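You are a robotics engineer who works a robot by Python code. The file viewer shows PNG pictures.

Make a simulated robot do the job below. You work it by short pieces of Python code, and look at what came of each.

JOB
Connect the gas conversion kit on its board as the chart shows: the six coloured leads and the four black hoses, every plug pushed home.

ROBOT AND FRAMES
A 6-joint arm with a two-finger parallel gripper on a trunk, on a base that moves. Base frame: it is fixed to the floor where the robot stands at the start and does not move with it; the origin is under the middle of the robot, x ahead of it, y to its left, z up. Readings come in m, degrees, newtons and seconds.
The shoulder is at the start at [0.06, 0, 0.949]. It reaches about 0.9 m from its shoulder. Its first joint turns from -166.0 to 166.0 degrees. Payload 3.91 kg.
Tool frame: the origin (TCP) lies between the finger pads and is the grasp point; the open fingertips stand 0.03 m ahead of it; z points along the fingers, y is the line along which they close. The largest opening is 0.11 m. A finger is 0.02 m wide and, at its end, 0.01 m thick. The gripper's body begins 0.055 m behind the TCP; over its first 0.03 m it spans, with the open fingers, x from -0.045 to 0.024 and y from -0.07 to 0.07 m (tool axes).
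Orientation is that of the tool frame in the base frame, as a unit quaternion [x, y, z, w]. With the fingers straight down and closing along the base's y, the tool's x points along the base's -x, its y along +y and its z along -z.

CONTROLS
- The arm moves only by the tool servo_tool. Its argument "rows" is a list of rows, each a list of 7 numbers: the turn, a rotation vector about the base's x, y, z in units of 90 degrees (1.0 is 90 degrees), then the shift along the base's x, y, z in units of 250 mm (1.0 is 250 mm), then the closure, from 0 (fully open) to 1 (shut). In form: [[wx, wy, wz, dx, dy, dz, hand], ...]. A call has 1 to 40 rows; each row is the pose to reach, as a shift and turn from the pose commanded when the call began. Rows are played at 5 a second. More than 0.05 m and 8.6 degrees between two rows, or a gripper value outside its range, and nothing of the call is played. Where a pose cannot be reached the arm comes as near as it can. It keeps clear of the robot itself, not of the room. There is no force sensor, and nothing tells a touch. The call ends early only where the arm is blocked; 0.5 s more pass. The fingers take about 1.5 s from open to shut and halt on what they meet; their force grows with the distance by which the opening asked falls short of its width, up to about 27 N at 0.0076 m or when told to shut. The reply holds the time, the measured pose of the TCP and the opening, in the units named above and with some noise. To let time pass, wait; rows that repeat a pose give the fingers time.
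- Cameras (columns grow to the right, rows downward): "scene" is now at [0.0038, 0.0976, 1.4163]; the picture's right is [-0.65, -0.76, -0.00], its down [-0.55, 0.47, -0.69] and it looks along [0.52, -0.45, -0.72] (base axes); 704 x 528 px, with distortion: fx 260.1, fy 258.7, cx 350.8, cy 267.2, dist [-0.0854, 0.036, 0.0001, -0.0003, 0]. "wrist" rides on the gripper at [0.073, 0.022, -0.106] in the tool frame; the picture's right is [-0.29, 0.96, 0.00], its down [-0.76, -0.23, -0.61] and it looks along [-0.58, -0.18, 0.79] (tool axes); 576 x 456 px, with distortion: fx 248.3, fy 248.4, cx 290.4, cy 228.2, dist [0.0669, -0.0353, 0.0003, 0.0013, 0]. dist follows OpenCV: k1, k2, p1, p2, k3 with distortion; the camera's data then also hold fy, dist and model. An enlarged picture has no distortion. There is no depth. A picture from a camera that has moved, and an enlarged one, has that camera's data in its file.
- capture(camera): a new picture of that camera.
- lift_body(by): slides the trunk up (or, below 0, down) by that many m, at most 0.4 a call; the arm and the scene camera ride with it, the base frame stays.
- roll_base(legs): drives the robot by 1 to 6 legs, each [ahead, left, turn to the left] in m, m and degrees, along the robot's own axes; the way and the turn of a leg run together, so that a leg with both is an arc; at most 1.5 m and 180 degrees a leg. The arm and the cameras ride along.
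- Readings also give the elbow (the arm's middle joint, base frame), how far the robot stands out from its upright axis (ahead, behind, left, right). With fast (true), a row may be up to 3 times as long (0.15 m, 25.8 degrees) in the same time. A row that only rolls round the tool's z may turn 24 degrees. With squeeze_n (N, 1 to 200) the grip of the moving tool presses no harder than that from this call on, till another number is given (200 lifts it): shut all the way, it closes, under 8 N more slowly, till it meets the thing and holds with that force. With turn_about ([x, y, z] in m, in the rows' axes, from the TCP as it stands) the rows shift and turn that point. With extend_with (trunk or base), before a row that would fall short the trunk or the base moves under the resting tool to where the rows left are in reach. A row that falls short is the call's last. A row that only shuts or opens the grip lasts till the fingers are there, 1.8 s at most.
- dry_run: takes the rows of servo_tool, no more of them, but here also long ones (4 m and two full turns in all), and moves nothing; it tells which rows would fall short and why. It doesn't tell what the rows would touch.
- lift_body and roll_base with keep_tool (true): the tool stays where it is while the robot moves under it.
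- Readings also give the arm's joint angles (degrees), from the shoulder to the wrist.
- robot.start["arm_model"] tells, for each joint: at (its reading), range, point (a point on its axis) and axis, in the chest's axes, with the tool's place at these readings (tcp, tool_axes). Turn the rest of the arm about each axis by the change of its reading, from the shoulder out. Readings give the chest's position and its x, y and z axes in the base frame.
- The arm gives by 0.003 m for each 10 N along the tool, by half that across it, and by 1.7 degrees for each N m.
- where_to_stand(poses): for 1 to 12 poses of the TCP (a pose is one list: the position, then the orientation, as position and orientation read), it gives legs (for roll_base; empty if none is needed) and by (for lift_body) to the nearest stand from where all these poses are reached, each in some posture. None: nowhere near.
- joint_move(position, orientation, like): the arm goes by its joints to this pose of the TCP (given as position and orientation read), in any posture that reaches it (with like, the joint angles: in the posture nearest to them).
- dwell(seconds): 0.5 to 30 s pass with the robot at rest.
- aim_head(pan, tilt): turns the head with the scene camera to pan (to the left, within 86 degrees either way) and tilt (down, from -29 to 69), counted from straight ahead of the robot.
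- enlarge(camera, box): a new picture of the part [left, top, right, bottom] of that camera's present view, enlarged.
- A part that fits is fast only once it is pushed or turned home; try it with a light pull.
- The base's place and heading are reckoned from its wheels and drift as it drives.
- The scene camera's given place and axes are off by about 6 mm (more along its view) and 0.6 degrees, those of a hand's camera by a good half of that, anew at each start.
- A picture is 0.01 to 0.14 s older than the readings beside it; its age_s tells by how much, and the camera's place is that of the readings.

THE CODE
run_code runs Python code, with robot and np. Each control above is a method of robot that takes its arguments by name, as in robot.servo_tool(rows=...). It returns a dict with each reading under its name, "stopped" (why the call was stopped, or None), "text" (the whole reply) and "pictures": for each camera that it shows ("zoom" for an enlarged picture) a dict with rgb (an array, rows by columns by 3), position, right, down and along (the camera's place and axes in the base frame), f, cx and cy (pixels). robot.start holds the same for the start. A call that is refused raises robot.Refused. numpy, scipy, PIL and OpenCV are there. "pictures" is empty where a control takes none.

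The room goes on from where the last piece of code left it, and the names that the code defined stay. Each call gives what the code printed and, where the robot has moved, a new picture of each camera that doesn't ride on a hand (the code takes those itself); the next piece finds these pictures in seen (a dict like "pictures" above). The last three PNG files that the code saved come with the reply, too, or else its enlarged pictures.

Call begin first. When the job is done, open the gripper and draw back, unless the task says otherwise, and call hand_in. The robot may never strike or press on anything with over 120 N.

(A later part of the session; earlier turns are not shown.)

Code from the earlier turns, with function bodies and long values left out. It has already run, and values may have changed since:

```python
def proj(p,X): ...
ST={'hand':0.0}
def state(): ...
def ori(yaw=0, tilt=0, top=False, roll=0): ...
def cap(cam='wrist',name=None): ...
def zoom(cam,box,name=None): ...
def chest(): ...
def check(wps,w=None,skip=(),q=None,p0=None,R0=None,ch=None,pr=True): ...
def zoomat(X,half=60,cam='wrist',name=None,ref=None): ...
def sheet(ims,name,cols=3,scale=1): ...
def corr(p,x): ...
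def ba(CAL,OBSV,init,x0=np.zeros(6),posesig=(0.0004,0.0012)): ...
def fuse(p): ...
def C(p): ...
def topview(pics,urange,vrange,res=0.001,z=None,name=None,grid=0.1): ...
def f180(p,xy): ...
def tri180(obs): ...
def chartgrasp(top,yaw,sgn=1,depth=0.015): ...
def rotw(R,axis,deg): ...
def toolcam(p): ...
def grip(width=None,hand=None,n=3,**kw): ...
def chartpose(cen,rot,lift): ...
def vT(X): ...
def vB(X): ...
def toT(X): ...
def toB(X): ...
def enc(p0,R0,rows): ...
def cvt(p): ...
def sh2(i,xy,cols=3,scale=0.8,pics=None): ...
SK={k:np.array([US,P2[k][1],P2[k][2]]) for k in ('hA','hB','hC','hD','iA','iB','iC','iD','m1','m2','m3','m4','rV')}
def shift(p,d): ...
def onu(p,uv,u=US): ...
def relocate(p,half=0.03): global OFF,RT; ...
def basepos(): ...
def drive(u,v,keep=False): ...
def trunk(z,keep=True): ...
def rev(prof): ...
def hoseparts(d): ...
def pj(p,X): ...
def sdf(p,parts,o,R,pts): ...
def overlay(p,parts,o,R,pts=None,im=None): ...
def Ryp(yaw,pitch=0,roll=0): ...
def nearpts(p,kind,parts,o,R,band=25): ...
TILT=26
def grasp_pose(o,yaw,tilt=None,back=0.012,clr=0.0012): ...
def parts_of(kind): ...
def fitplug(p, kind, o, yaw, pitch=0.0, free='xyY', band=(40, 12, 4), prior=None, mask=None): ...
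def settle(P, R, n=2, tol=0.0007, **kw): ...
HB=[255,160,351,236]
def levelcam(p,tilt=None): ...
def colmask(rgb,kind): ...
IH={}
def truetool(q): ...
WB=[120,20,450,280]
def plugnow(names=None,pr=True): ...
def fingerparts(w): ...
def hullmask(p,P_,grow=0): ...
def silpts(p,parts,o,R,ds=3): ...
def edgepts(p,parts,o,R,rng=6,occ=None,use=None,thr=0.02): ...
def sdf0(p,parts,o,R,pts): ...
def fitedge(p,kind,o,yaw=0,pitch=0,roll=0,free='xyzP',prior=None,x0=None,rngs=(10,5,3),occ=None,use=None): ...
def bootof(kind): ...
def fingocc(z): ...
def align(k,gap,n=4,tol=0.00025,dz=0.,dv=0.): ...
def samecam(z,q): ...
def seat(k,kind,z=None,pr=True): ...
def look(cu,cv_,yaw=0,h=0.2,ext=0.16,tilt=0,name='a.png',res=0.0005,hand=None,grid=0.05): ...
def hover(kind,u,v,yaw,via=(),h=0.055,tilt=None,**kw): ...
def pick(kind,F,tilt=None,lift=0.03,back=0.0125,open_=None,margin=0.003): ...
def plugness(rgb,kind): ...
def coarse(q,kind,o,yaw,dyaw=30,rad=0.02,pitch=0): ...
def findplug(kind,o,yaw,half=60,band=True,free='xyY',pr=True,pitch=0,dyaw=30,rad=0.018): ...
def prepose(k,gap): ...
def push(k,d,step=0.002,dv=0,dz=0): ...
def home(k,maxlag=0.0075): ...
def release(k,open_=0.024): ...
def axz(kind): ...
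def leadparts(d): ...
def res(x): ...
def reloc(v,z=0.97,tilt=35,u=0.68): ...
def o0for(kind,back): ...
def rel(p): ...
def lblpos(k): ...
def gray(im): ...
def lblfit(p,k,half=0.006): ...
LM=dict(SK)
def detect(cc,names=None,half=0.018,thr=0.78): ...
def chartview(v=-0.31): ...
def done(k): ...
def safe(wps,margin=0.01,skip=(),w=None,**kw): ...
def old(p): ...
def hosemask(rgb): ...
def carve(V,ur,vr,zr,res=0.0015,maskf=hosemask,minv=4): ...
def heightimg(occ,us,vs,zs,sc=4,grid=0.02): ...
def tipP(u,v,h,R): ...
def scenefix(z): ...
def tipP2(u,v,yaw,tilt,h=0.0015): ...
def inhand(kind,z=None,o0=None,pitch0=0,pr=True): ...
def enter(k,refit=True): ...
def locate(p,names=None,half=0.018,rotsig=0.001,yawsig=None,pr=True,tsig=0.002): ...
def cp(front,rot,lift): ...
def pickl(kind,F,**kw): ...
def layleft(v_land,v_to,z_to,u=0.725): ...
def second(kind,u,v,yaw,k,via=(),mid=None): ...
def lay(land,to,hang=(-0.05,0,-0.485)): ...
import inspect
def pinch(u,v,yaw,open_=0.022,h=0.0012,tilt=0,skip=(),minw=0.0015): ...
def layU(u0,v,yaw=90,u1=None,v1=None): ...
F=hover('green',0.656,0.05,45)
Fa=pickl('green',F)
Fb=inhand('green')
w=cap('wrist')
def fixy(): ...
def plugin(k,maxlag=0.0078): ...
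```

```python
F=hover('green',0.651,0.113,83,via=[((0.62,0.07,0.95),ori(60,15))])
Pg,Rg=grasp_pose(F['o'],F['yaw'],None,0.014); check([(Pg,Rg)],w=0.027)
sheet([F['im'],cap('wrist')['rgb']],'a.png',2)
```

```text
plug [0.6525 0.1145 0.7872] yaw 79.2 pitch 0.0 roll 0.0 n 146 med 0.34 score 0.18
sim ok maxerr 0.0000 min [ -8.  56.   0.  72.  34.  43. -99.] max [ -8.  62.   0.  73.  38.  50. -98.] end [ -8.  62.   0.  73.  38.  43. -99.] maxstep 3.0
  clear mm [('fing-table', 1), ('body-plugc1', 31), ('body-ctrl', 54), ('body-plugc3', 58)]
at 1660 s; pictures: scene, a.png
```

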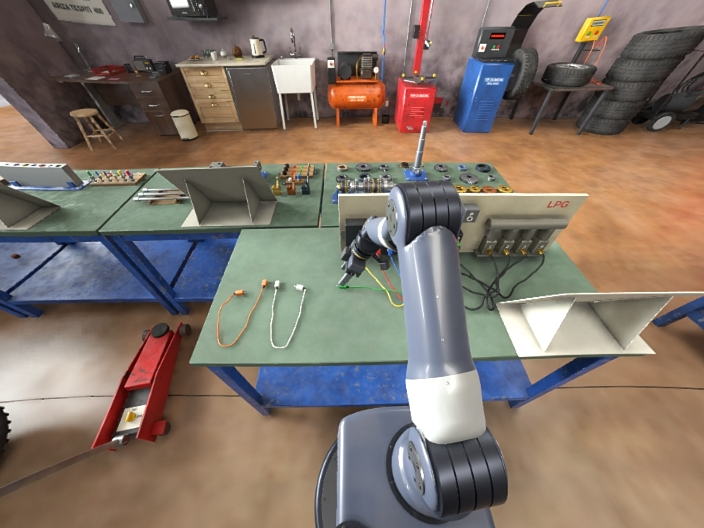

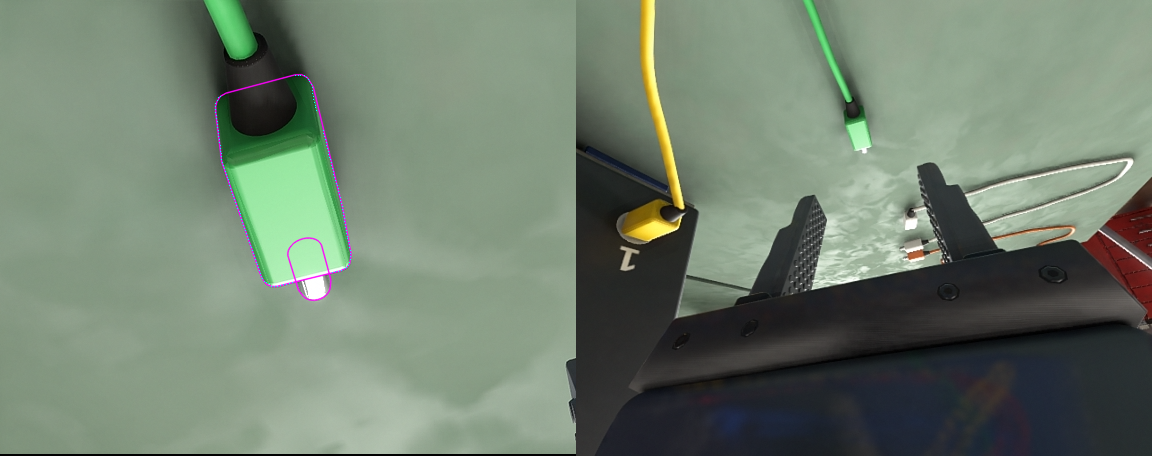

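```python
Fa=pickl('green',F)
safe([((0.635,0.06,0.90),ori(55,TILT)),((0.65,0.02,0.92),ori(15,TILT)),((0.695,SK['c2'][1],SK['c2'][2]+0.062),ori(0,TILT))],step=0.015,astep=6)
Fb=inhand('green'); w=cap('wrist')
sheet([Fa['im'],Fb['im'],w['rgb'][::-1,::-1]],'a.png',3,0.8)
```

```text
plug [0.6534 0.1141 0.7872] yaw 79.3 pitch 0.0 roll 0.0 n 188 med 0.17 score 0.14
picked w 0.0129 err [-0.2  0.7 -1.7] q [-8.2, 62.3, 0.0, 72.5, 37.4, 43.2, -99.0]
in hand [ 27.6  -0.9 -26.3] pitch 0.4 yaw -0.0 n 119 med 0.16 tip [ 37.1  -0.9 -26.2]
at [0.6952 0.0119 0.9067] err mm [0.2 1.  0.4] deg [-0.12  0.05 -0.14] w 0.0129 q [-10.1, 49.0, 0.0, 79.2, -9.8, 26.4, 17.6]
in hand [ 27.2  -0.7 -26.2] pitch 0.5 yaw 0.3 n 120 med 0.27 tip [ 36.7  -0.7 -26.1]
at 1672 s; pictures: scene, a.png
```

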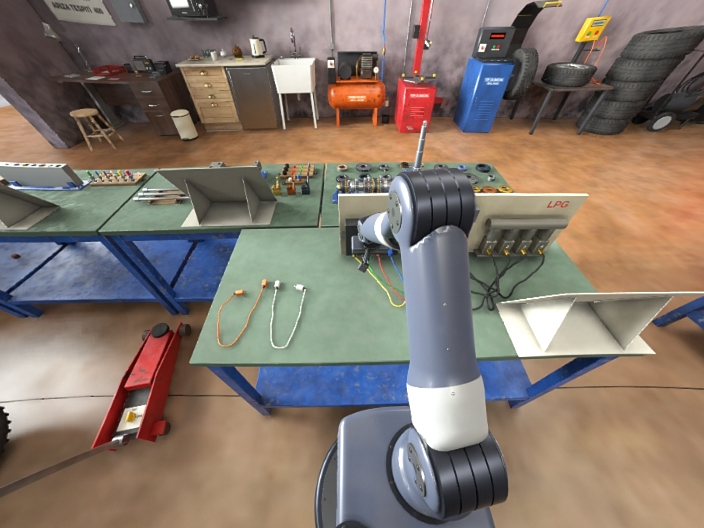

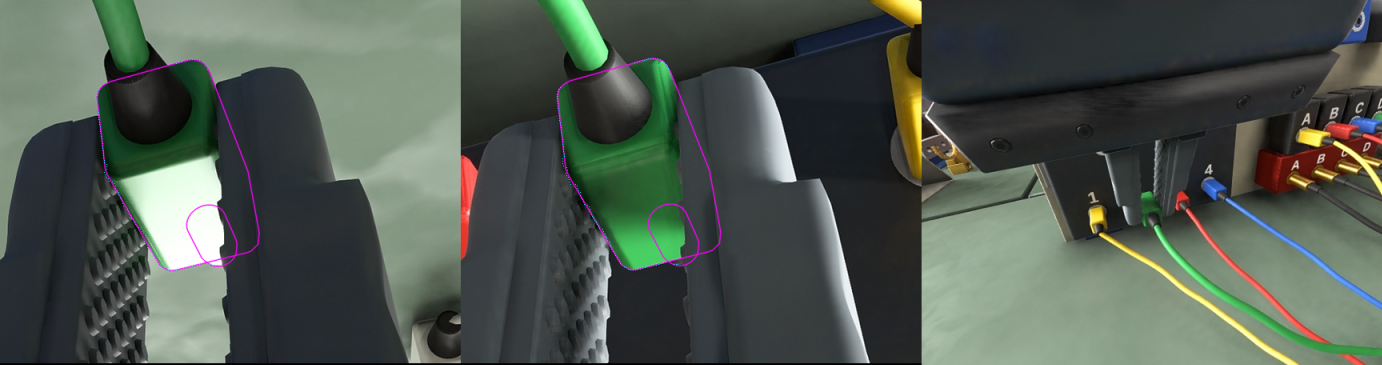

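```python
plugin('c2')
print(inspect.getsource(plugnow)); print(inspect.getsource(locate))
```

```text
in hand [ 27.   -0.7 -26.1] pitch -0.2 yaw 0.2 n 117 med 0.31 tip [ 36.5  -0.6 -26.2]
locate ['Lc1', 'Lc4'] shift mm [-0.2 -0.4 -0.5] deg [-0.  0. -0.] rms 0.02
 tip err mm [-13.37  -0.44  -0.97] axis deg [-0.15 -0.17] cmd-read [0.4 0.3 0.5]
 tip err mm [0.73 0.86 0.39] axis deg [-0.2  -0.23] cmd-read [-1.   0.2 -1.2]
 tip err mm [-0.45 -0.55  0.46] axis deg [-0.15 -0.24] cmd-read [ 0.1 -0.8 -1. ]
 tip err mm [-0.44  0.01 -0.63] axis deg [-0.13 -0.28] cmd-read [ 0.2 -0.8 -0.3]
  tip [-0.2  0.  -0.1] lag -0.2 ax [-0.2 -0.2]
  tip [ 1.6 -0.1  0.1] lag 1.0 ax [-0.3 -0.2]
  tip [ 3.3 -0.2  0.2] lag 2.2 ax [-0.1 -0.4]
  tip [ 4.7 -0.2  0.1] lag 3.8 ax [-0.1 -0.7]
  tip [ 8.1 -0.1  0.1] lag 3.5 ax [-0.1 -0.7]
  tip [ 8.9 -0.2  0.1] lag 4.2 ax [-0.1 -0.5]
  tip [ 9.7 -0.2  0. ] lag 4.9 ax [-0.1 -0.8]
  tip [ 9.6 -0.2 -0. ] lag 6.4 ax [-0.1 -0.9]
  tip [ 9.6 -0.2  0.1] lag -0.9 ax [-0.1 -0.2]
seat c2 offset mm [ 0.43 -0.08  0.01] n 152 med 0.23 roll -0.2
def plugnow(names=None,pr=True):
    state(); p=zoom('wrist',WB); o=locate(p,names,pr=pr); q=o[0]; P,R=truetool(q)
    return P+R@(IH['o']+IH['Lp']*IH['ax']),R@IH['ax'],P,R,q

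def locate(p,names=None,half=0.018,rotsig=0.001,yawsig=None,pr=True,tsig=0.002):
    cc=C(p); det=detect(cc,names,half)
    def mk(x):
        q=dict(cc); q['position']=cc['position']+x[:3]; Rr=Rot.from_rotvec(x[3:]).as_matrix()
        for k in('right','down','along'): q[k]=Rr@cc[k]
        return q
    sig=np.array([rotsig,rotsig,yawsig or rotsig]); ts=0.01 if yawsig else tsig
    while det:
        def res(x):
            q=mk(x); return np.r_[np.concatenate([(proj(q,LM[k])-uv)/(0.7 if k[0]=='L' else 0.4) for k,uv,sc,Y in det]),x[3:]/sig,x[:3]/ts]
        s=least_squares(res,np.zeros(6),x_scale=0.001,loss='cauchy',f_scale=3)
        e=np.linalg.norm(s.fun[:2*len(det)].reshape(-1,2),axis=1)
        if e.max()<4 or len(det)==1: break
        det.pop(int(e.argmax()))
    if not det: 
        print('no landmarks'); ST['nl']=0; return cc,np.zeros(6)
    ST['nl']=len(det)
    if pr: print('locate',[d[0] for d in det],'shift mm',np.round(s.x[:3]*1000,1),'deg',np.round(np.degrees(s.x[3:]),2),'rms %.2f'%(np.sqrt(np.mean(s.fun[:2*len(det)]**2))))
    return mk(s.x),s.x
at 1693 s; pictures: scene, a.png
```

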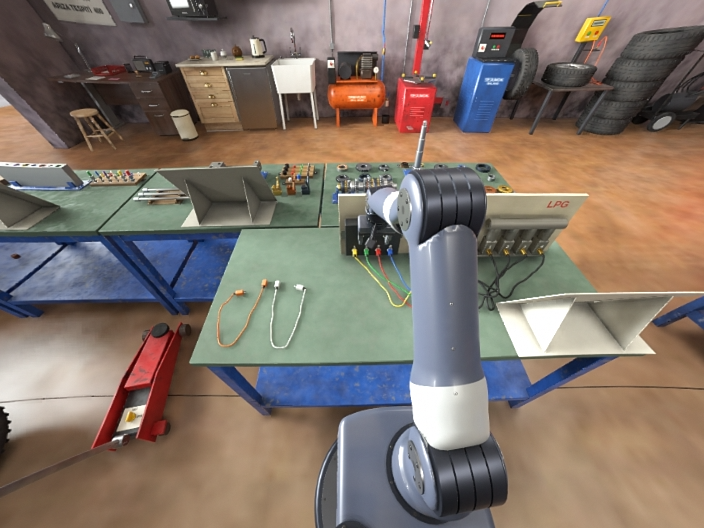

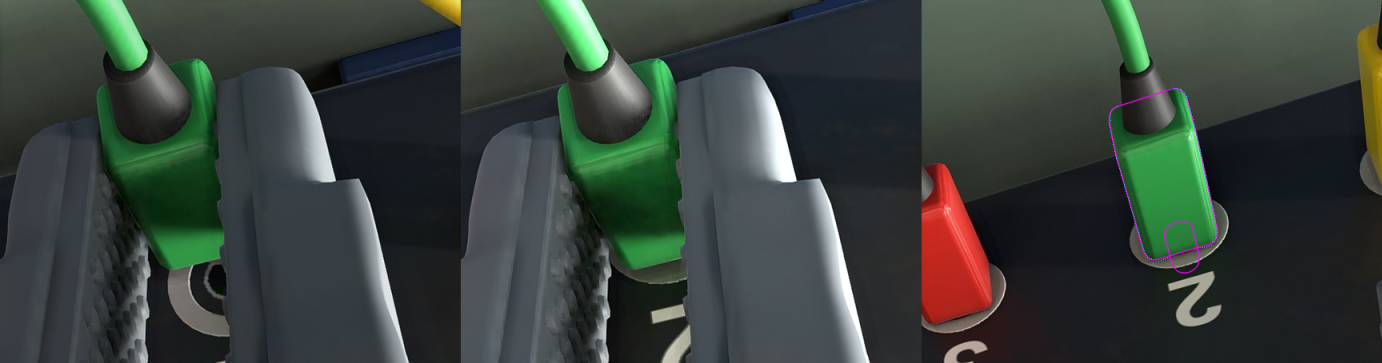

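```python
safe([((0.64,0.1,1.02),ori(20,15))],quiet=True)
F=hover('white',0.655,0.265,78,via=[((0.63,0.2,0.95),ori(60,15))])
sheet([F['im'],cap('wrist')['rgb']],'a.png',2)
```

```text
plug [0.6535 0.2674 0.7872] yaw 72.9 pitch 0.0 roll 0.0 n 154 med 0.27 score 0.64
at 1698 s; pictures: scene, a.png
```

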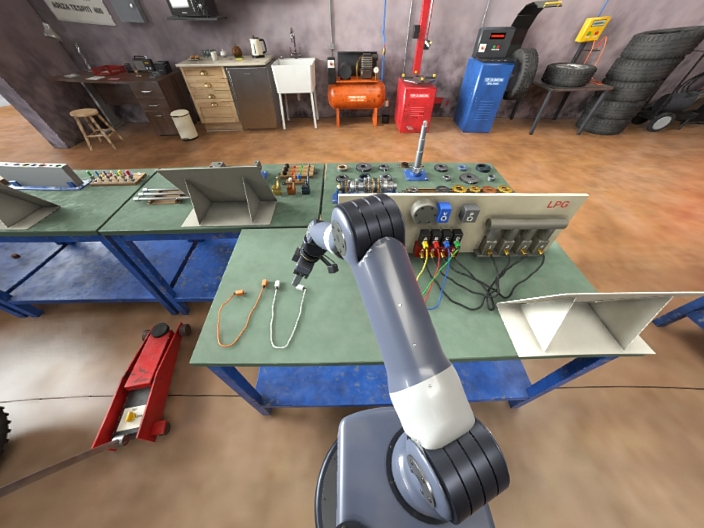

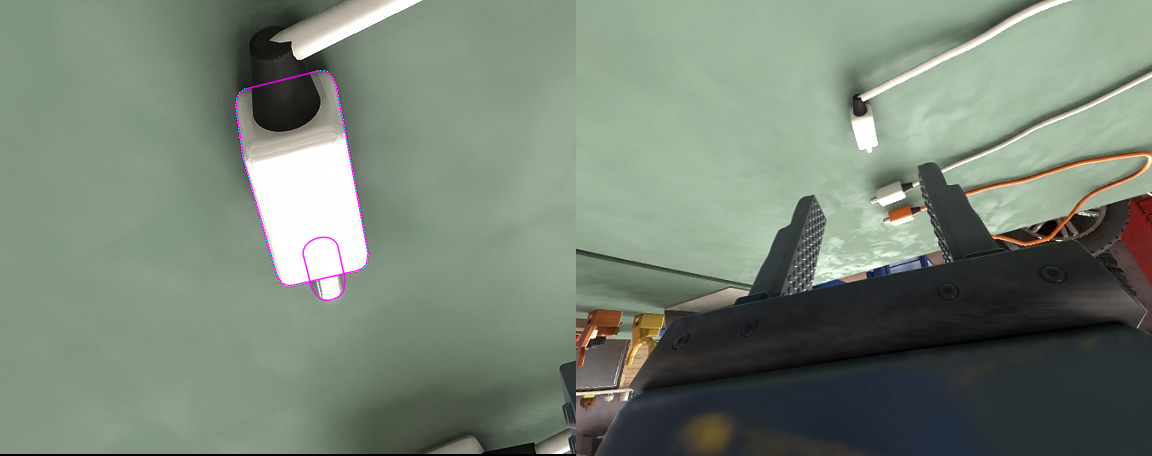

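```python
Fa=pickl('white',F)
safe([((0.62,0.20,0.95),ori(55,TILT)),((0.62,0.10,1.04),ori(20,TILT)),((0.65,0.0,1.03),ori(0,TILT)),((0.695,SK['cP'][1],SK['cP'][2]+0.062),ori(0,TILT))],step=0.015,astep=6)
Fb=inhand('white'); w=cap('wrist')
sheet([Fa['im'],Fb['im'],w['rgb'][::-1,::-1]],'a.png',3,0.8)
```

```text
plug [0.6529 0.2666 0.7872] yaw 72.9 pitch 0.0 roll 0.0 n 192 med 0.21 score 0.54
picked w 0.0127 err [ 1.4 -0.6 -1. ] q [-24.3, 65.7, 0.0, 64.4, 33.3, 37.1, -73.8]
in hand [ 27.8  -0.9 -26.1] pitch 0.8 yaw 0.1 n 118 med 0.21 tip [ 37.3  -0.9 -26. ]
at [ 0.6941 -0.0555  0.9759] err mm [-0.9 -0.5 -0.3] deg [ 0.12  0.09 -0.19] w 0.0127 q [-2.2, 41.3, 0.0, 78.5, -1.3, 34.3, 2.7]
in hand [ 27.3  -0.8 -25.9] pitch 0.7 yaw 0.3 n 119 med 0.31 tip [ 36.8  -0.7 -25.8]
at 1712 s; pictures: scene, a.png
```

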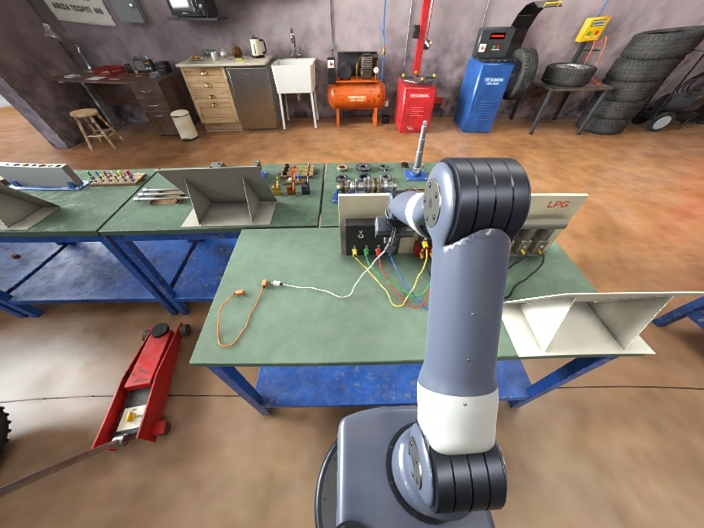

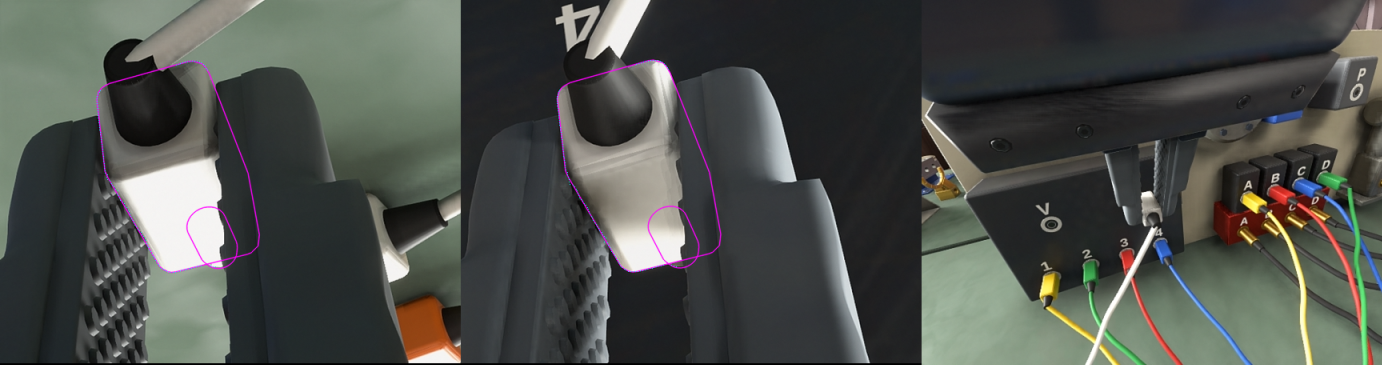

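```python
plugin('cP')
```

```text
in hand [ 27.   -0.7 -25.7] pitch 0.5 yaw 0.3 n 118 med 0.20 tip [ 36.5  -0.6 -25.6]
locate ['LhA', 'LiA', 'Lc1', 'Lc2', 'Lc3'] shift mm [-1.1  0.1 -0. ] deg [ 0.    0.   -0.01] rms 0.12
 tip err mm [-13.46  -0.59  -1.16] axis deg [-0.21  0.38] cmd-read [ 0.4 -0.6  1.5]
 tip err mm [-0.44 -0.49  0.76] axis deg [0.31 0.24] cmd-read [0.9 0.3 0.5]
 tip err mm [-0.29  0.29 -0.23] axis deg [-0.14  0.06] cmd-read [1.1 0.9 0.1]
  tip [0.5 0.  0.4] lag -0.8 ax [-0.3  0.2]
  tip [2.1 0.  0.3] lag 0.6 ax [-0.4  0.1]
  tip [3.5 0.1 0.3] lag 2.2 ax [-0.4 -0.1]
  tip [ 4.3 -0.1  0.4] lag 4.4 ax [-0.3 -0.4]
  tip [ 7.1 -0.1  0.4] lag 4.6 ax [-0.3 -0.4]
  tip [ 8.7 -0.1  0.4] lag 4.5 ax [-0.5 -0.4]
  tip [ 9.3 -0.   0.3] lag 5.4 ax [-0.4 -0.5]
  tip [ 9.3 -0.   0.3] lag 6.9 ax [-0.4 -0.7]
  tip [ 9.4 -0.1  0.4] lag -1.0 ax [-0.3  0.1]
seat cP offset mm [0.26 0.09 0.03] n 151 med 0.39 roll 0.0
at 1732 s; pictures: scene, a.png
```

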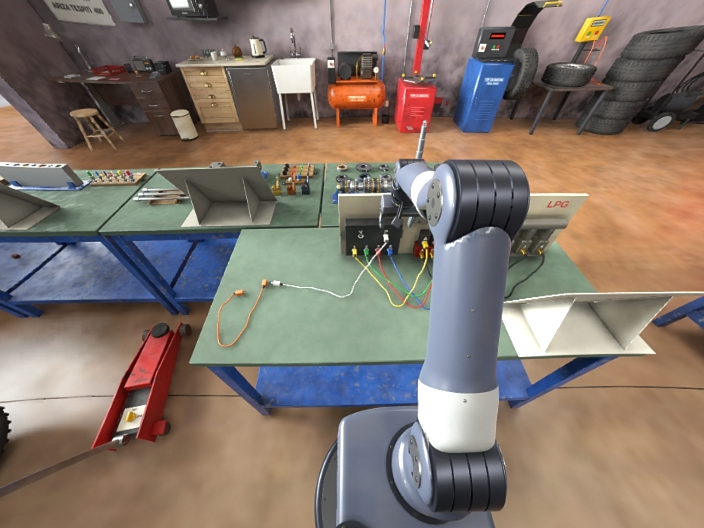

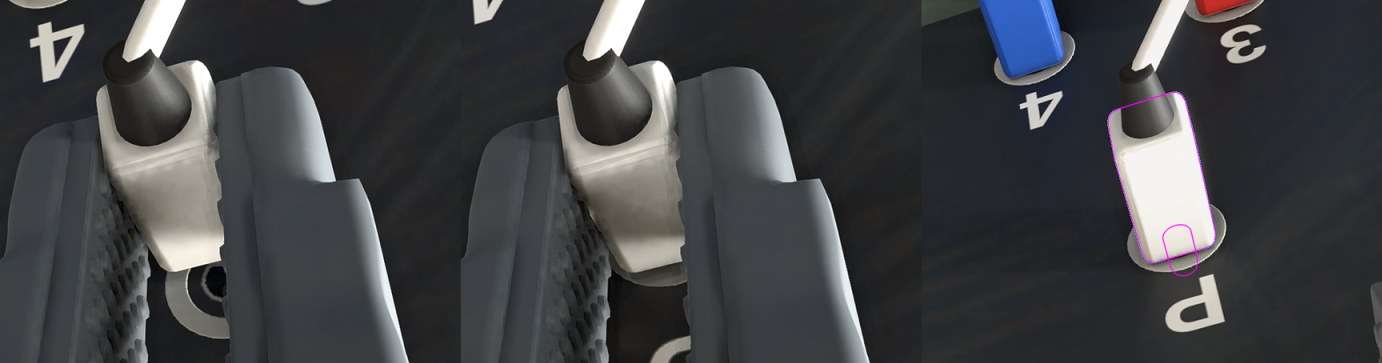

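```python
print(list(LM))
ims=[]; DET={}
for P_ in [(0.70,-0.336,1.07),(0.70,-0.244,1.07),(0.64,-0.29,1.03)]:
    safe([(P_,ori(0,TILT))],hand=0.0,w=0.11,quiet=True); state()
    p=zoom('wrist',WB); det=detect(C(p),None,0.018)
    q,x=locate(p)
    for k,uv,sc,Y in det:
        if k in ('rV','sP','LrV','LsP'):
            DET.setdefault(k,[]).append((q,uv)); print(k,np.round(uv-proj(q,LM[k]),2),round(sc,2))
    ims.append(p['rgb'][::-1,::-1])
sheet(ims,'a.png',3,0.8)
```

```text
['hA', 'hB', 'hC', 'hD', 'iA', 'iB', 'iC', 'iD', 'm1', 'm2', 'm3', 'm4', 'rV', 'sP', 'c1', 'c2', 'c3', 'c4', 'cV', 'cP', 'LhA', 'LhB', 'LhC', 'LhD', 'LiA', 'LiB', 'LiC', 'LiD', 'Lm1', 'Lm2', 'Lm3', 'Lm4', 'LrV', 'LsP', 'Lc1', 'Lc2', 'Lc3', 'Lc4', 'LcV', 'LcP']
locate ['sP', 'LhA', 'LiA', 'LiB', 'LiC', 'LiD', 'Lm1', 'Lm2', 'LsP'] shift mm [ 0.3  0.3 -0.1] deg [ 0.02 -0.01 -0.  ] rms 0.16
sP [0.1  0.08] 0.91
LsP [0.08 0.02] 0.99
locate ['rV', 'LiA', 'LiB', 'LiC', 'LiD', 'Lm1', 'LrV'] shift mm [ 0.4 -0.5 -0.2] deg [-0.01 -0.    0.  ] rms 0.15
rV [-0.    0.04] 0.92
LrV [-0.21  0.02] 0.99
locate ['rV', 'sP', 'LhA', 'LiA', 'LiB', 'LiC', 'LiD', 'Lm1', 'Lm2', 'LrV', 'LsP'] shift mm [-0.8  0.4  0.1] deg [ 0.01 -0.    0.  ] rms 0.18
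rV [-0.15 -0.03] 0.93
sP [0.22 0.03] 0.91
LrV [-0.13  0.07] 0.98
LsP [0.05 0.01] 0.99
at 1738 s; pictures: scene, a.png
```

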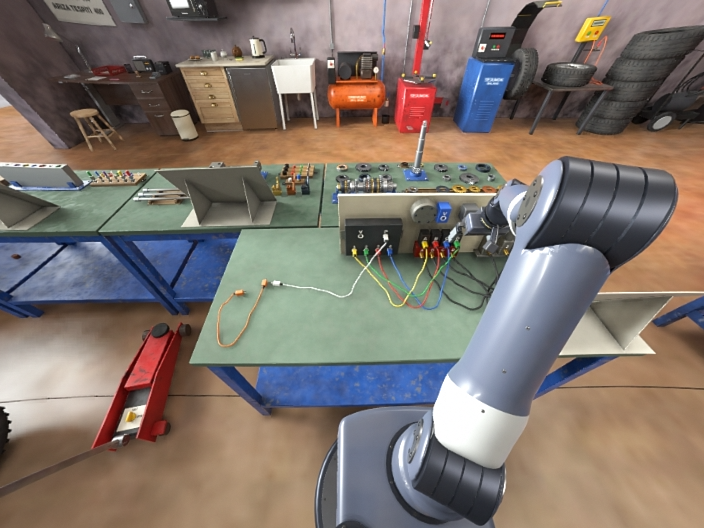

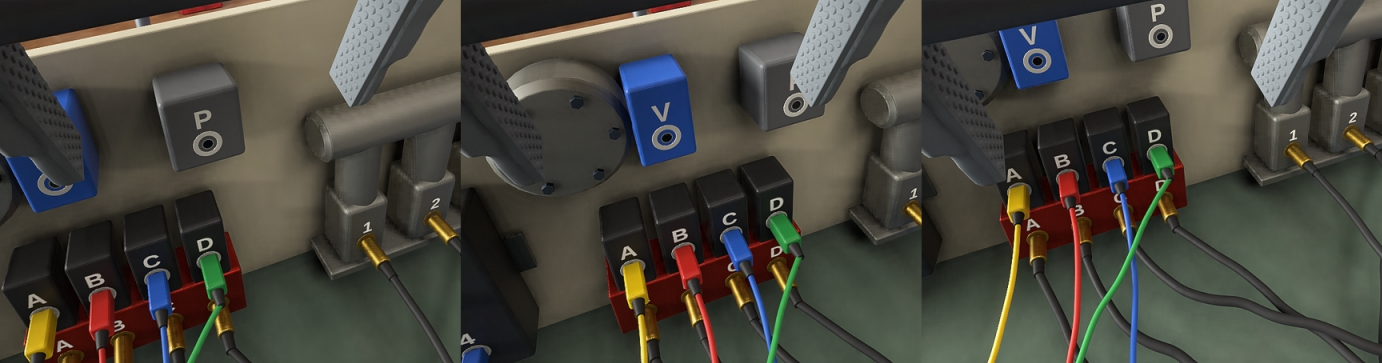

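```python
safe([((0.60,-0.1,1.08),ori(0,15))],quiet=True)
z,t=look(0.63,0.33,0,h=0.2,ext=0.16,tilt=10,res=0.0004)
```

```text
at [0.6309 0.3285 0.9814] err mm [ 0.9 -1.5 -0.2] deg [-0.    0.21 -0.37] w 0.1101 q [-40.0, 60.1, 0.0, 39.2, -6.5, 73.2, 41.1]
at 1744 s; pictures: scene, a.png
```

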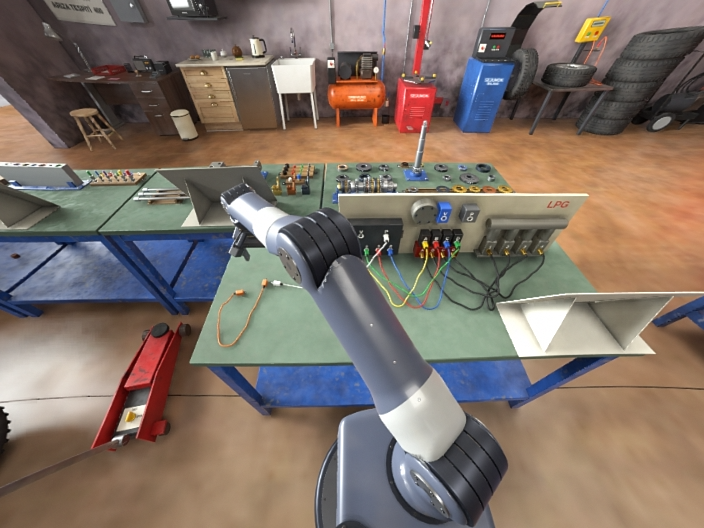

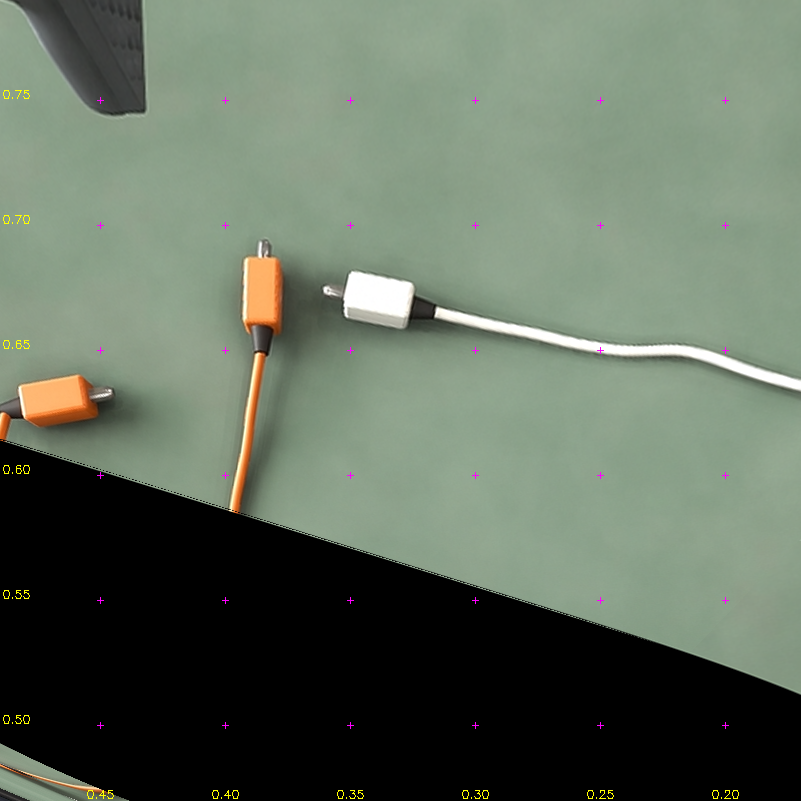

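```python
F=hover('white',0.672,0.352,80,via=[((0.64,0.30,0.95),ori(60,15))])
if F['med']>0.8 or F['n']<80: raise RuntimeError('fit')
Fa=pickl('white',F)
safe([((0.64,0.27,0.92),ori(70,TILT)),((0.62,0.13,1.12),ori(40,TILT)),((0.61,-0.08,1.20),ori(0,TILT)),((0.64,-0.27,1.14),ori(0,TILT)),((0.695,SK['sP'][1],SK['sP'][2]+0.062),ori(0,TILT))],step=0.015,astep=6)
Fb=inhand('white'); w=cap('wrist')
sheet([Fa['im'],Fb['im'],w['rgb'][::-1,::-1]],'a.png',3,0.8)
```

```text
plug [0.6727 0.3557 0.7872] yaw 78.5 pitch 0.0 roll 0.0 n 111 med 0.26 score 0.63
plug [0.672  0.3528 0.7872] yaw 79.0 pitch 0.0 roll 0.0 n 192 med 0.23 score 0.50
picked w 0.0128 err [-0.3  0.  -0.1] q [-30.4, 74.2, 0.0, 44.9, 27.3, 46.7, -65.5]
in hand [ 26.3  -0.8 -26.4] pitch 1.0 yaw 0.5 n 125 med 0.29 tip [ 35.8  -0.7 -26.2]
at [ 0.6932 -0.3363  1.0486] err mm [-1.8  0.1 -1.1] deg [ 0.2  -0.01  0.06] w 0.0128 q [27.8, 45.7, 0.0, 57.0, 14.8, 55.1, -34.3]
in hand [ 26.2  -0.7 -26.4] pitch 0.6 yaw 0.6 n 125 med 0.27 tip [ 35.7  -0.6 -26.3]
at 1770 s; pictures: scene, a.png
```

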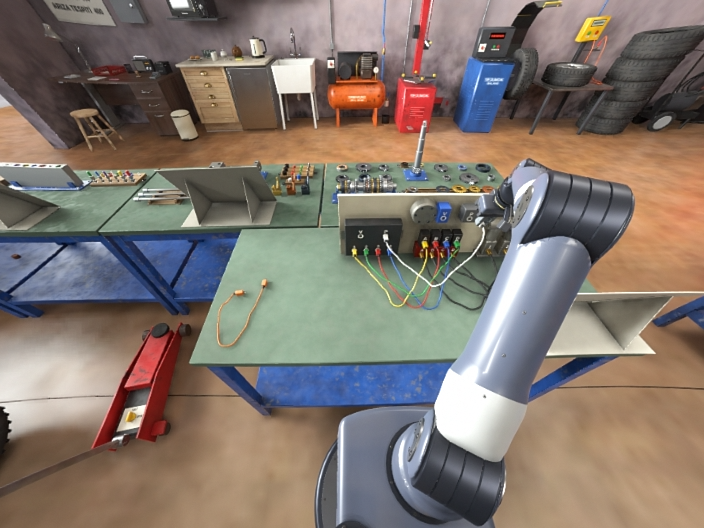

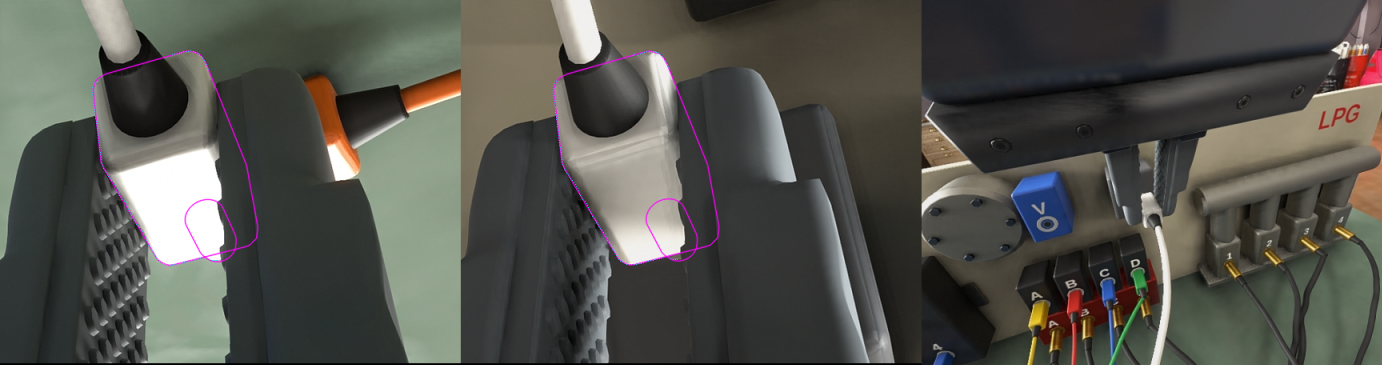

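```python
plugin('sP')
```

```text
in hand [ 25.9  -0.6 -26.2] pitch 0.4 yaw 0.5 n 125 med 0.20 tip [ 35.4  -0.5 -26.2]
locate ['LhA', 'LhB', 'LiB', 'LiC', 'LiD', 'Lm1'] shift mm [-0.2 -0.2 -0.4] deg [ 0.01  0.   -0.01] rms 0.15
 tip err mm [-14.29  -0.71  -1.39] axis deg [-0.04  0.3 ] cmd-read [0.4 1.1 0.3]
 tip err mm [ 1.06  0.87 -0.27] axis deg [-0.1   0.31] cmd-read [ 0.7 -0.2  1.5]
 tip err mm [-0.34 -0.84  0.21] axis deg [-0.11  0.3 ] cmd-read [1.2 1.6 1.2]
 tip err mm [-0.05  0.42  0.54] axis deg [-0.15  0.29] cmd-read [-1.7 -0.3  0.6]
  tip [ 0.2 -0.1  0.3] lag -0.3 ax [-0.2  0.3]
  tip [1.7 0.  0.2] lag 1.3 ax [-0.3 -0. ]
  tip [2.9 0.  0.3] lag 3.1 ax [-0.3 -0.1]
  tip [ 4.6 -0.1  0.2] lag 4.3 ax [-0.2 -0.3]
  tip [8.4 0.1 0.1] lag 3.6 ax [-0.2 -0.5]
  tip [ 9.2 -0.   0.2] lag 4.3 ax [-0.2 -0.4]
  tip [9.6 0.  0. ] lag 5.3 ax [-0.3 -0.5]
  tip [ 9.6 -0.1  0.2] lag 6.9 ax [-0.2 -0.8]
  tip [9.6 0.1 0.2] lag -1.0 ax [-0.3  0.4]
seat sP offset mm [0.31 0.13 0.03] n 151 med 0.27 roll -0.3
at 1791 s; pictures: scene, a.png
```

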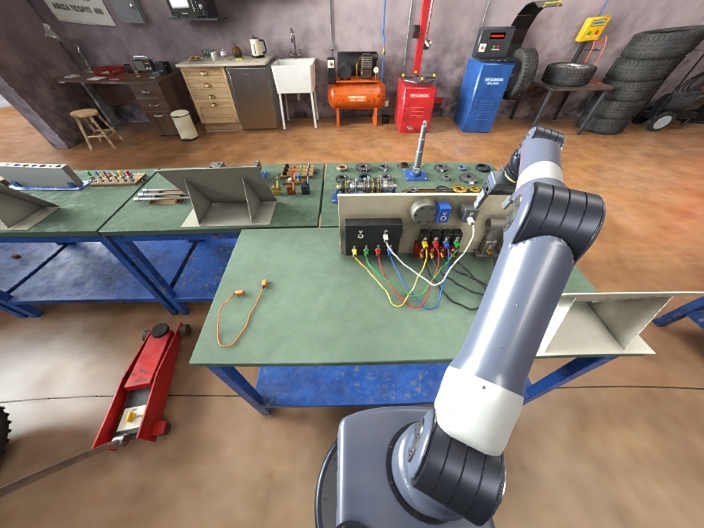

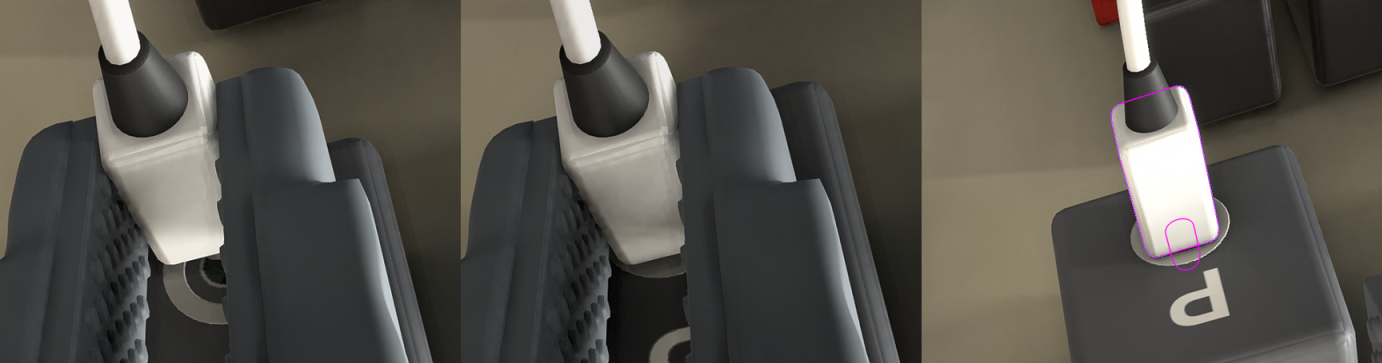

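```python
safe([((0.60,-0.25,1.12),ori(0,15)),((0.58,-0.05,1.10),ori(0,10))],quiet=True)
drive(0.055,0.22)
p=reloc(-0.01,z=1.03)
safe([((0.60,0.30,1.0),ori(-30,10))],quiet=True)
F=hover('orange',0.631,0.453,-82,via=[((0.62,0.44,0.95),ori(-70,20))])
sheet([F['im'],cap('wrist')['rgb']],'a.png',2)
```

```text
base [ 0.0574  0.2267 -0.739 ] None tool [0.5824 0.2438 1.1019]
locate ['cV', 'LhA', 'LiA', 'Lc1', 'Lc2', 'Lc3', 'LcV', 'LcP'] shift mm [-0.4  0.6 -1.2] deg [-0.   -0.   -0.16] rms 0.19
base [ 0.0575  0.2286 -0.8947]
plug [0.6283 0.4554 0.7872] yaw -80.1 pitch 0.0 roll 0.0 n 155 med 0.19 score 0.57
at 1805 s; pictures: scene, a.png
```

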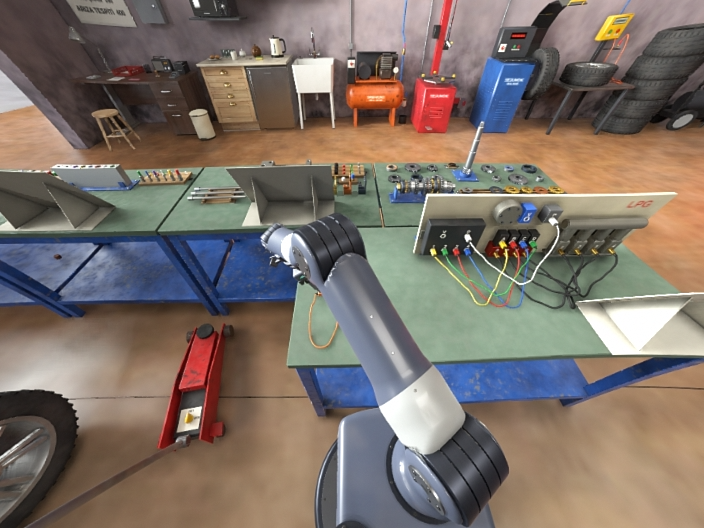

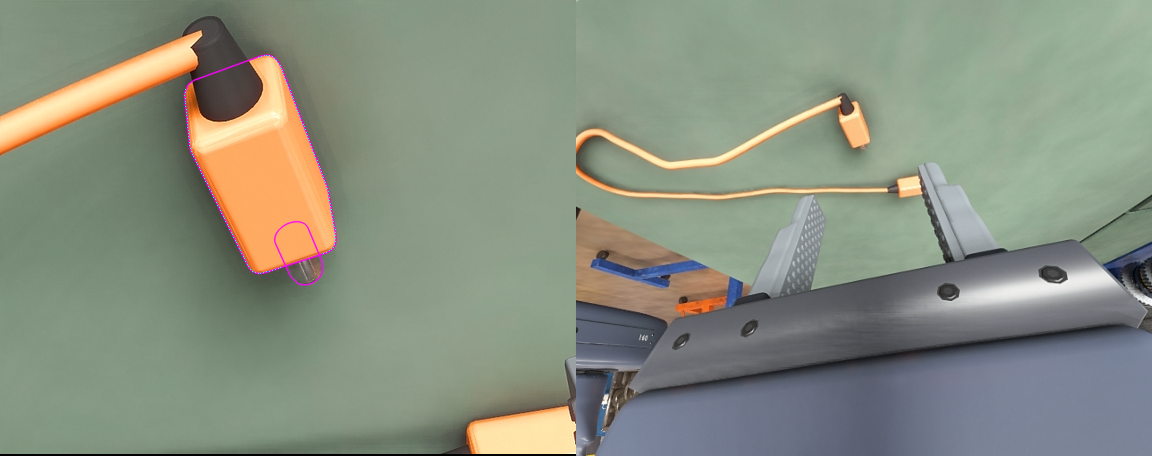

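```python
Fa=pickl('orange',F)
safe([((0.59,0.47,0.95),ori(-70,TILT)),((0.56,0.40,1.12),ori(-40,TILT)),((0.58,0.24,1.15),ori(-10,TILT)),((0.64,0.09,1.06),ori(0,TILT)),((0.695,SK['cV'][1],SK['cV'][2]+0.062),ori(0,TILT))],step=0.015,astep=6)
Fb=inhand('orange'); w=cap('wrist')
x=relocate(zoom('wrist',WB),half=0.024)
sheet([Fa['im'],Fb['im'],w['rgb'][::-1,::-1]],'a.png',3,0.8)
```

```text
plug [0.6285 0.4541 0.7872] yaw -80.0 pitch 0.0 roll 0.0 n 187 med 0.06 score 0.44
picked w 0.0127 err [ 0.1 -0.2 -0.1] q [-35.6, 71.3, 0.0, 51.5, -24.9, 70.6, 126.2]
in hand [ 28.   -0.8 -26.8] pitch 0.3 yaw -0.0 n 119 med 0.31 tip [ 37.5  -0.8 -26.7]
at [0.6957 0.0348 0.9765] err mm [0.7 1.9 0.5] deg [-0.02 -0.04 -0.15] w 0.0127 q [20.5, 45.6, 0.0, 70.7, 14.1, 40.0, -30.0]
in hand [ 27.7  -0.9 -26.6] pitch 0.4 yaw -0.2 n 116 med 0.29 tip [ 37.2  -0.9 -26.5]
locate ['Lc1', 'Lc3', 'Lc4', 'LcP'] shift mm [-0.4 -1.8 -0.2] deg [0.   0.   0.01] rms 0.07
at 1826 s; pictures: scene, a.png
```

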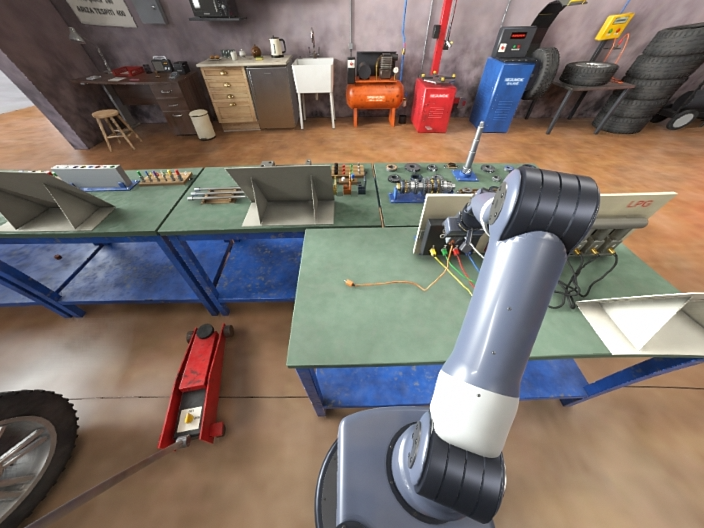

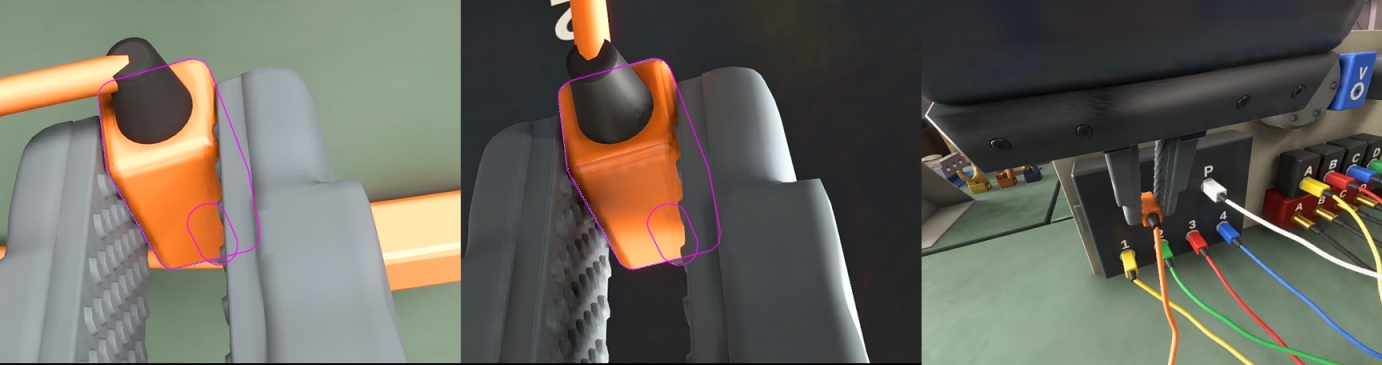

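```python
plugin('cV')
```

```text
in hand [ 27.6  -0.8 -26.6] pitch 0.3 yaw -0.2 n 116 med 0.22 tip [ 37.1  -0.9 -26.5]
locate ['Lc1', 'Lc2', 'Lc3', 'Lc4'] shift mm [ 0.1  0.4 -0.7] deg [0. 0. 0.] rms 0.06
 tip err mm [-11.3    0.91  -1.22] axis deg [-0.17  0.23] cmd-read [-1.7 -0.5  0.1]
 tip err mm [-0.03  0.79  0.53] axis deg [-0.21  0.28] cmd-read [ 0.  -0.1  0.6]
 tip err mm [-0.08 -0.1  -0.42] axis deg [0.35 0.22] cmd-read [-0.6 -0.7  1.7]
  tip [ 0.3  0.1 -0.3] lag -0.3 ax [0.3 0.1]
  tip [ 2.   0.1 -0.2] lag 0.9 ax [ 0.3 -0.1]
  tip [ 3.4  0.1 -0.2] lag 2.5 ax [ 0.3 -0.2]
  tip [ 4.7 -0.  -0.2] lag 4.2 ax [ 0.4 -0.5]
  tip [ 7.8 -0.  -0.1] lag 4.2 ax [ 0.5 -0.5]
  tip [ 8.9 -0.  -0.1] lag 4.5 ax [ 0.4 -0.5]
  tip [ 9.4  0.  -0.1] lag 5.5 ax [ 0.3 -0.6]
  tip [ 9.5 -0.  -0.1] lag 6.9 ax [ 0.3 -0.8]
  tip [ 9.5  0.  -0. ] lag -0.9 ax [0.2 0.3]
seat cV offset mm [ 0.13 -0.04  0.03] n 155 med 0.28 roll -0.2
at 1845 s; pictures: scene, a.png
```

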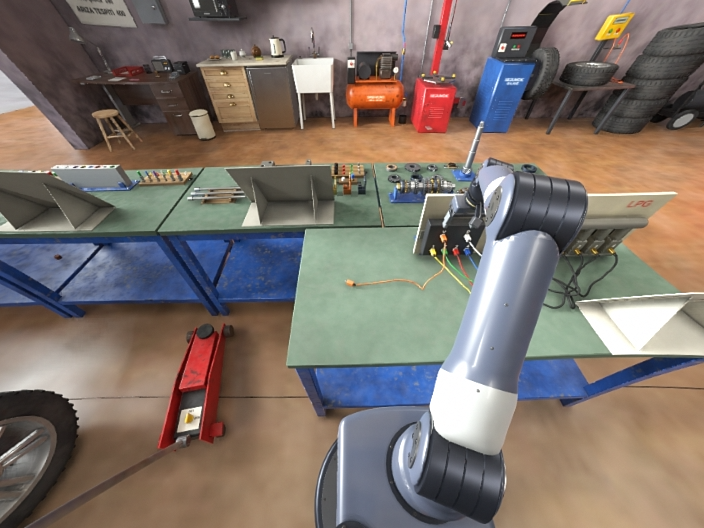

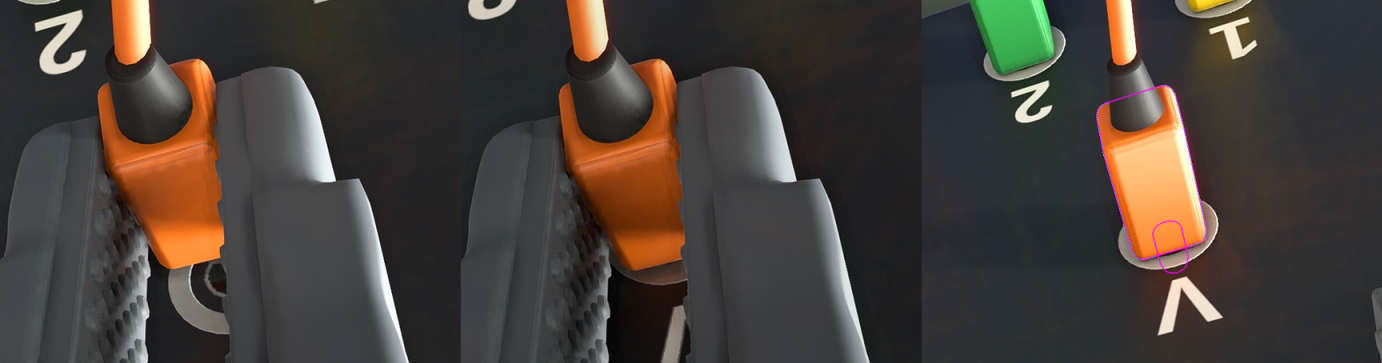

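```python
safe([((0.60,0.20,1.10),ori(0,10))],quiet=True)
drive(0.055,0.02)
p=reloc(-0.03,z=1.05)
safe([((0.60,0.15,1.08),ori(0,10))],quiet=True)
z,t=look(0.63,0.36,0,h=0.2,ext=0.14,tilt=10,res=0.0004)
```

```text
base [ 0.0529  0.0231 -0.8821] None tool [ 0.5991 -0.0013  1.1001]
locate ['LhA', 'LiA', 'Lc2', 'Lc3', 'LcV', 'LcP'] shift mm [ 0.3  0.1 -0.9] deg [-0.    0.   -0.03] rms 0.16
base [ 0.0532  0.0235 -0.9117]
at [0.6286 0.3611 0.9813] err mm [-1.4  1.1 -0.3] deg [-0.13  0.07 -0.1 ] w 0.1102 q [-36.0, 52.6, 0.0, 53.5, -6.4, 65.7, 37.3]
at 1856 s; pictures: scene, a.png
```

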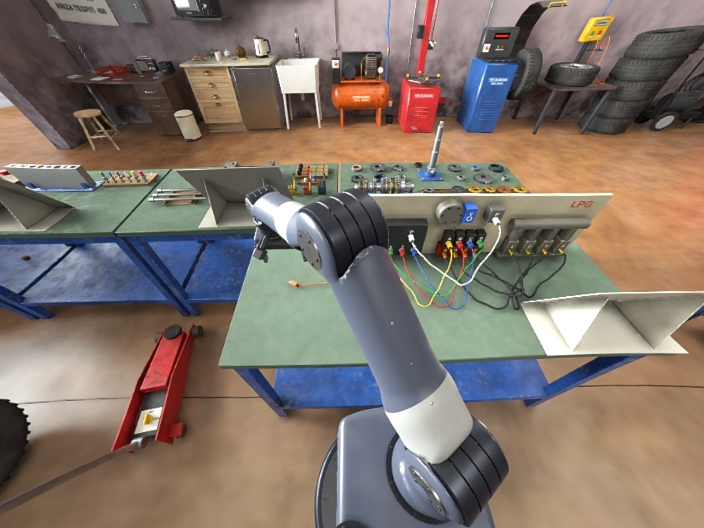

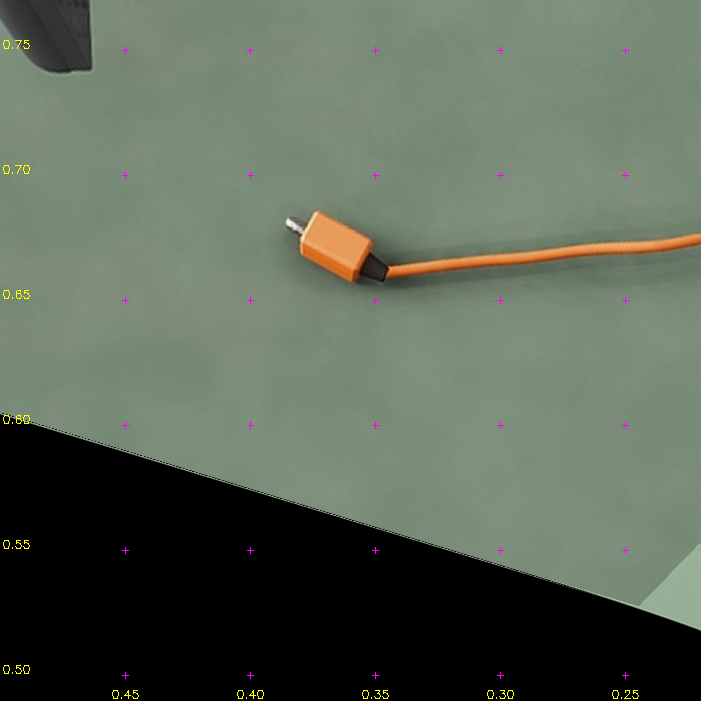

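```python
F=hover('orange',0.678,0.377,62,via=[((0.64,0.33,0.95),ori(50,15))])
if F['med']>0.8 or F['n']<80: raise RuntimeError('fit')
Fa=pickl('orange',F)
safe([((0.64,0.32,0.92),ori(55,TILT)),((0.62,0.21,1.12),ori(35,TILT)),((0.61,0.01,1.21),ori(0,TILT)),((0.64,-0.18,1.15),ori(0,TILT)),((0.695,SK['rV'][1],SK['rV'][2]+0.062),ori(0,TILT))],step=0.015,astep=6)
Fb=inhand('orange'); w=cap('wrist')
sheet([Fa['im'],Fb['im'],w['rgb'][::-1,::-1]],'a.png',3,0.8)
```

```text
plug [0.6772 0.3796 0.7872] yaw 61.3 pitch 0.0 roll 0.0 n 152 med 0.17 score 0.62
plug [0.677  0.3786 0.7872] yaw 61.2 pitch 0.0 roll 0.0 n 190 med 0.23 score 0.54
picked w 0.0128 err [-0.8  1.2  0.1] q [-27.6, 66.6, 0.0, 62.0, 27.1, 32.6, -55.0]
in hand [ 27.5  -0.8 -27.1] pitch 0.3 yaw 0.2 n 118 med 0.33 tip [ 37.   -0.7 -27. ]
at [ 0.6937 -0.2435  1.0496] err mm [-1.3  0.7 -2. ] deg [ 0.01  0.3  -0.05] w 0.0128 q [27.5, 45.3, 0.0, 57.4, 14.7, 55.1, -34.5]
in hand [ 27.2  -0.7 -26.9] pitch -0.1 yaw 0.2 n 114 med 0.43 tip [ 36.7  -0.7 -26.9]
at 1881 s; pictures: scene, a.png
```

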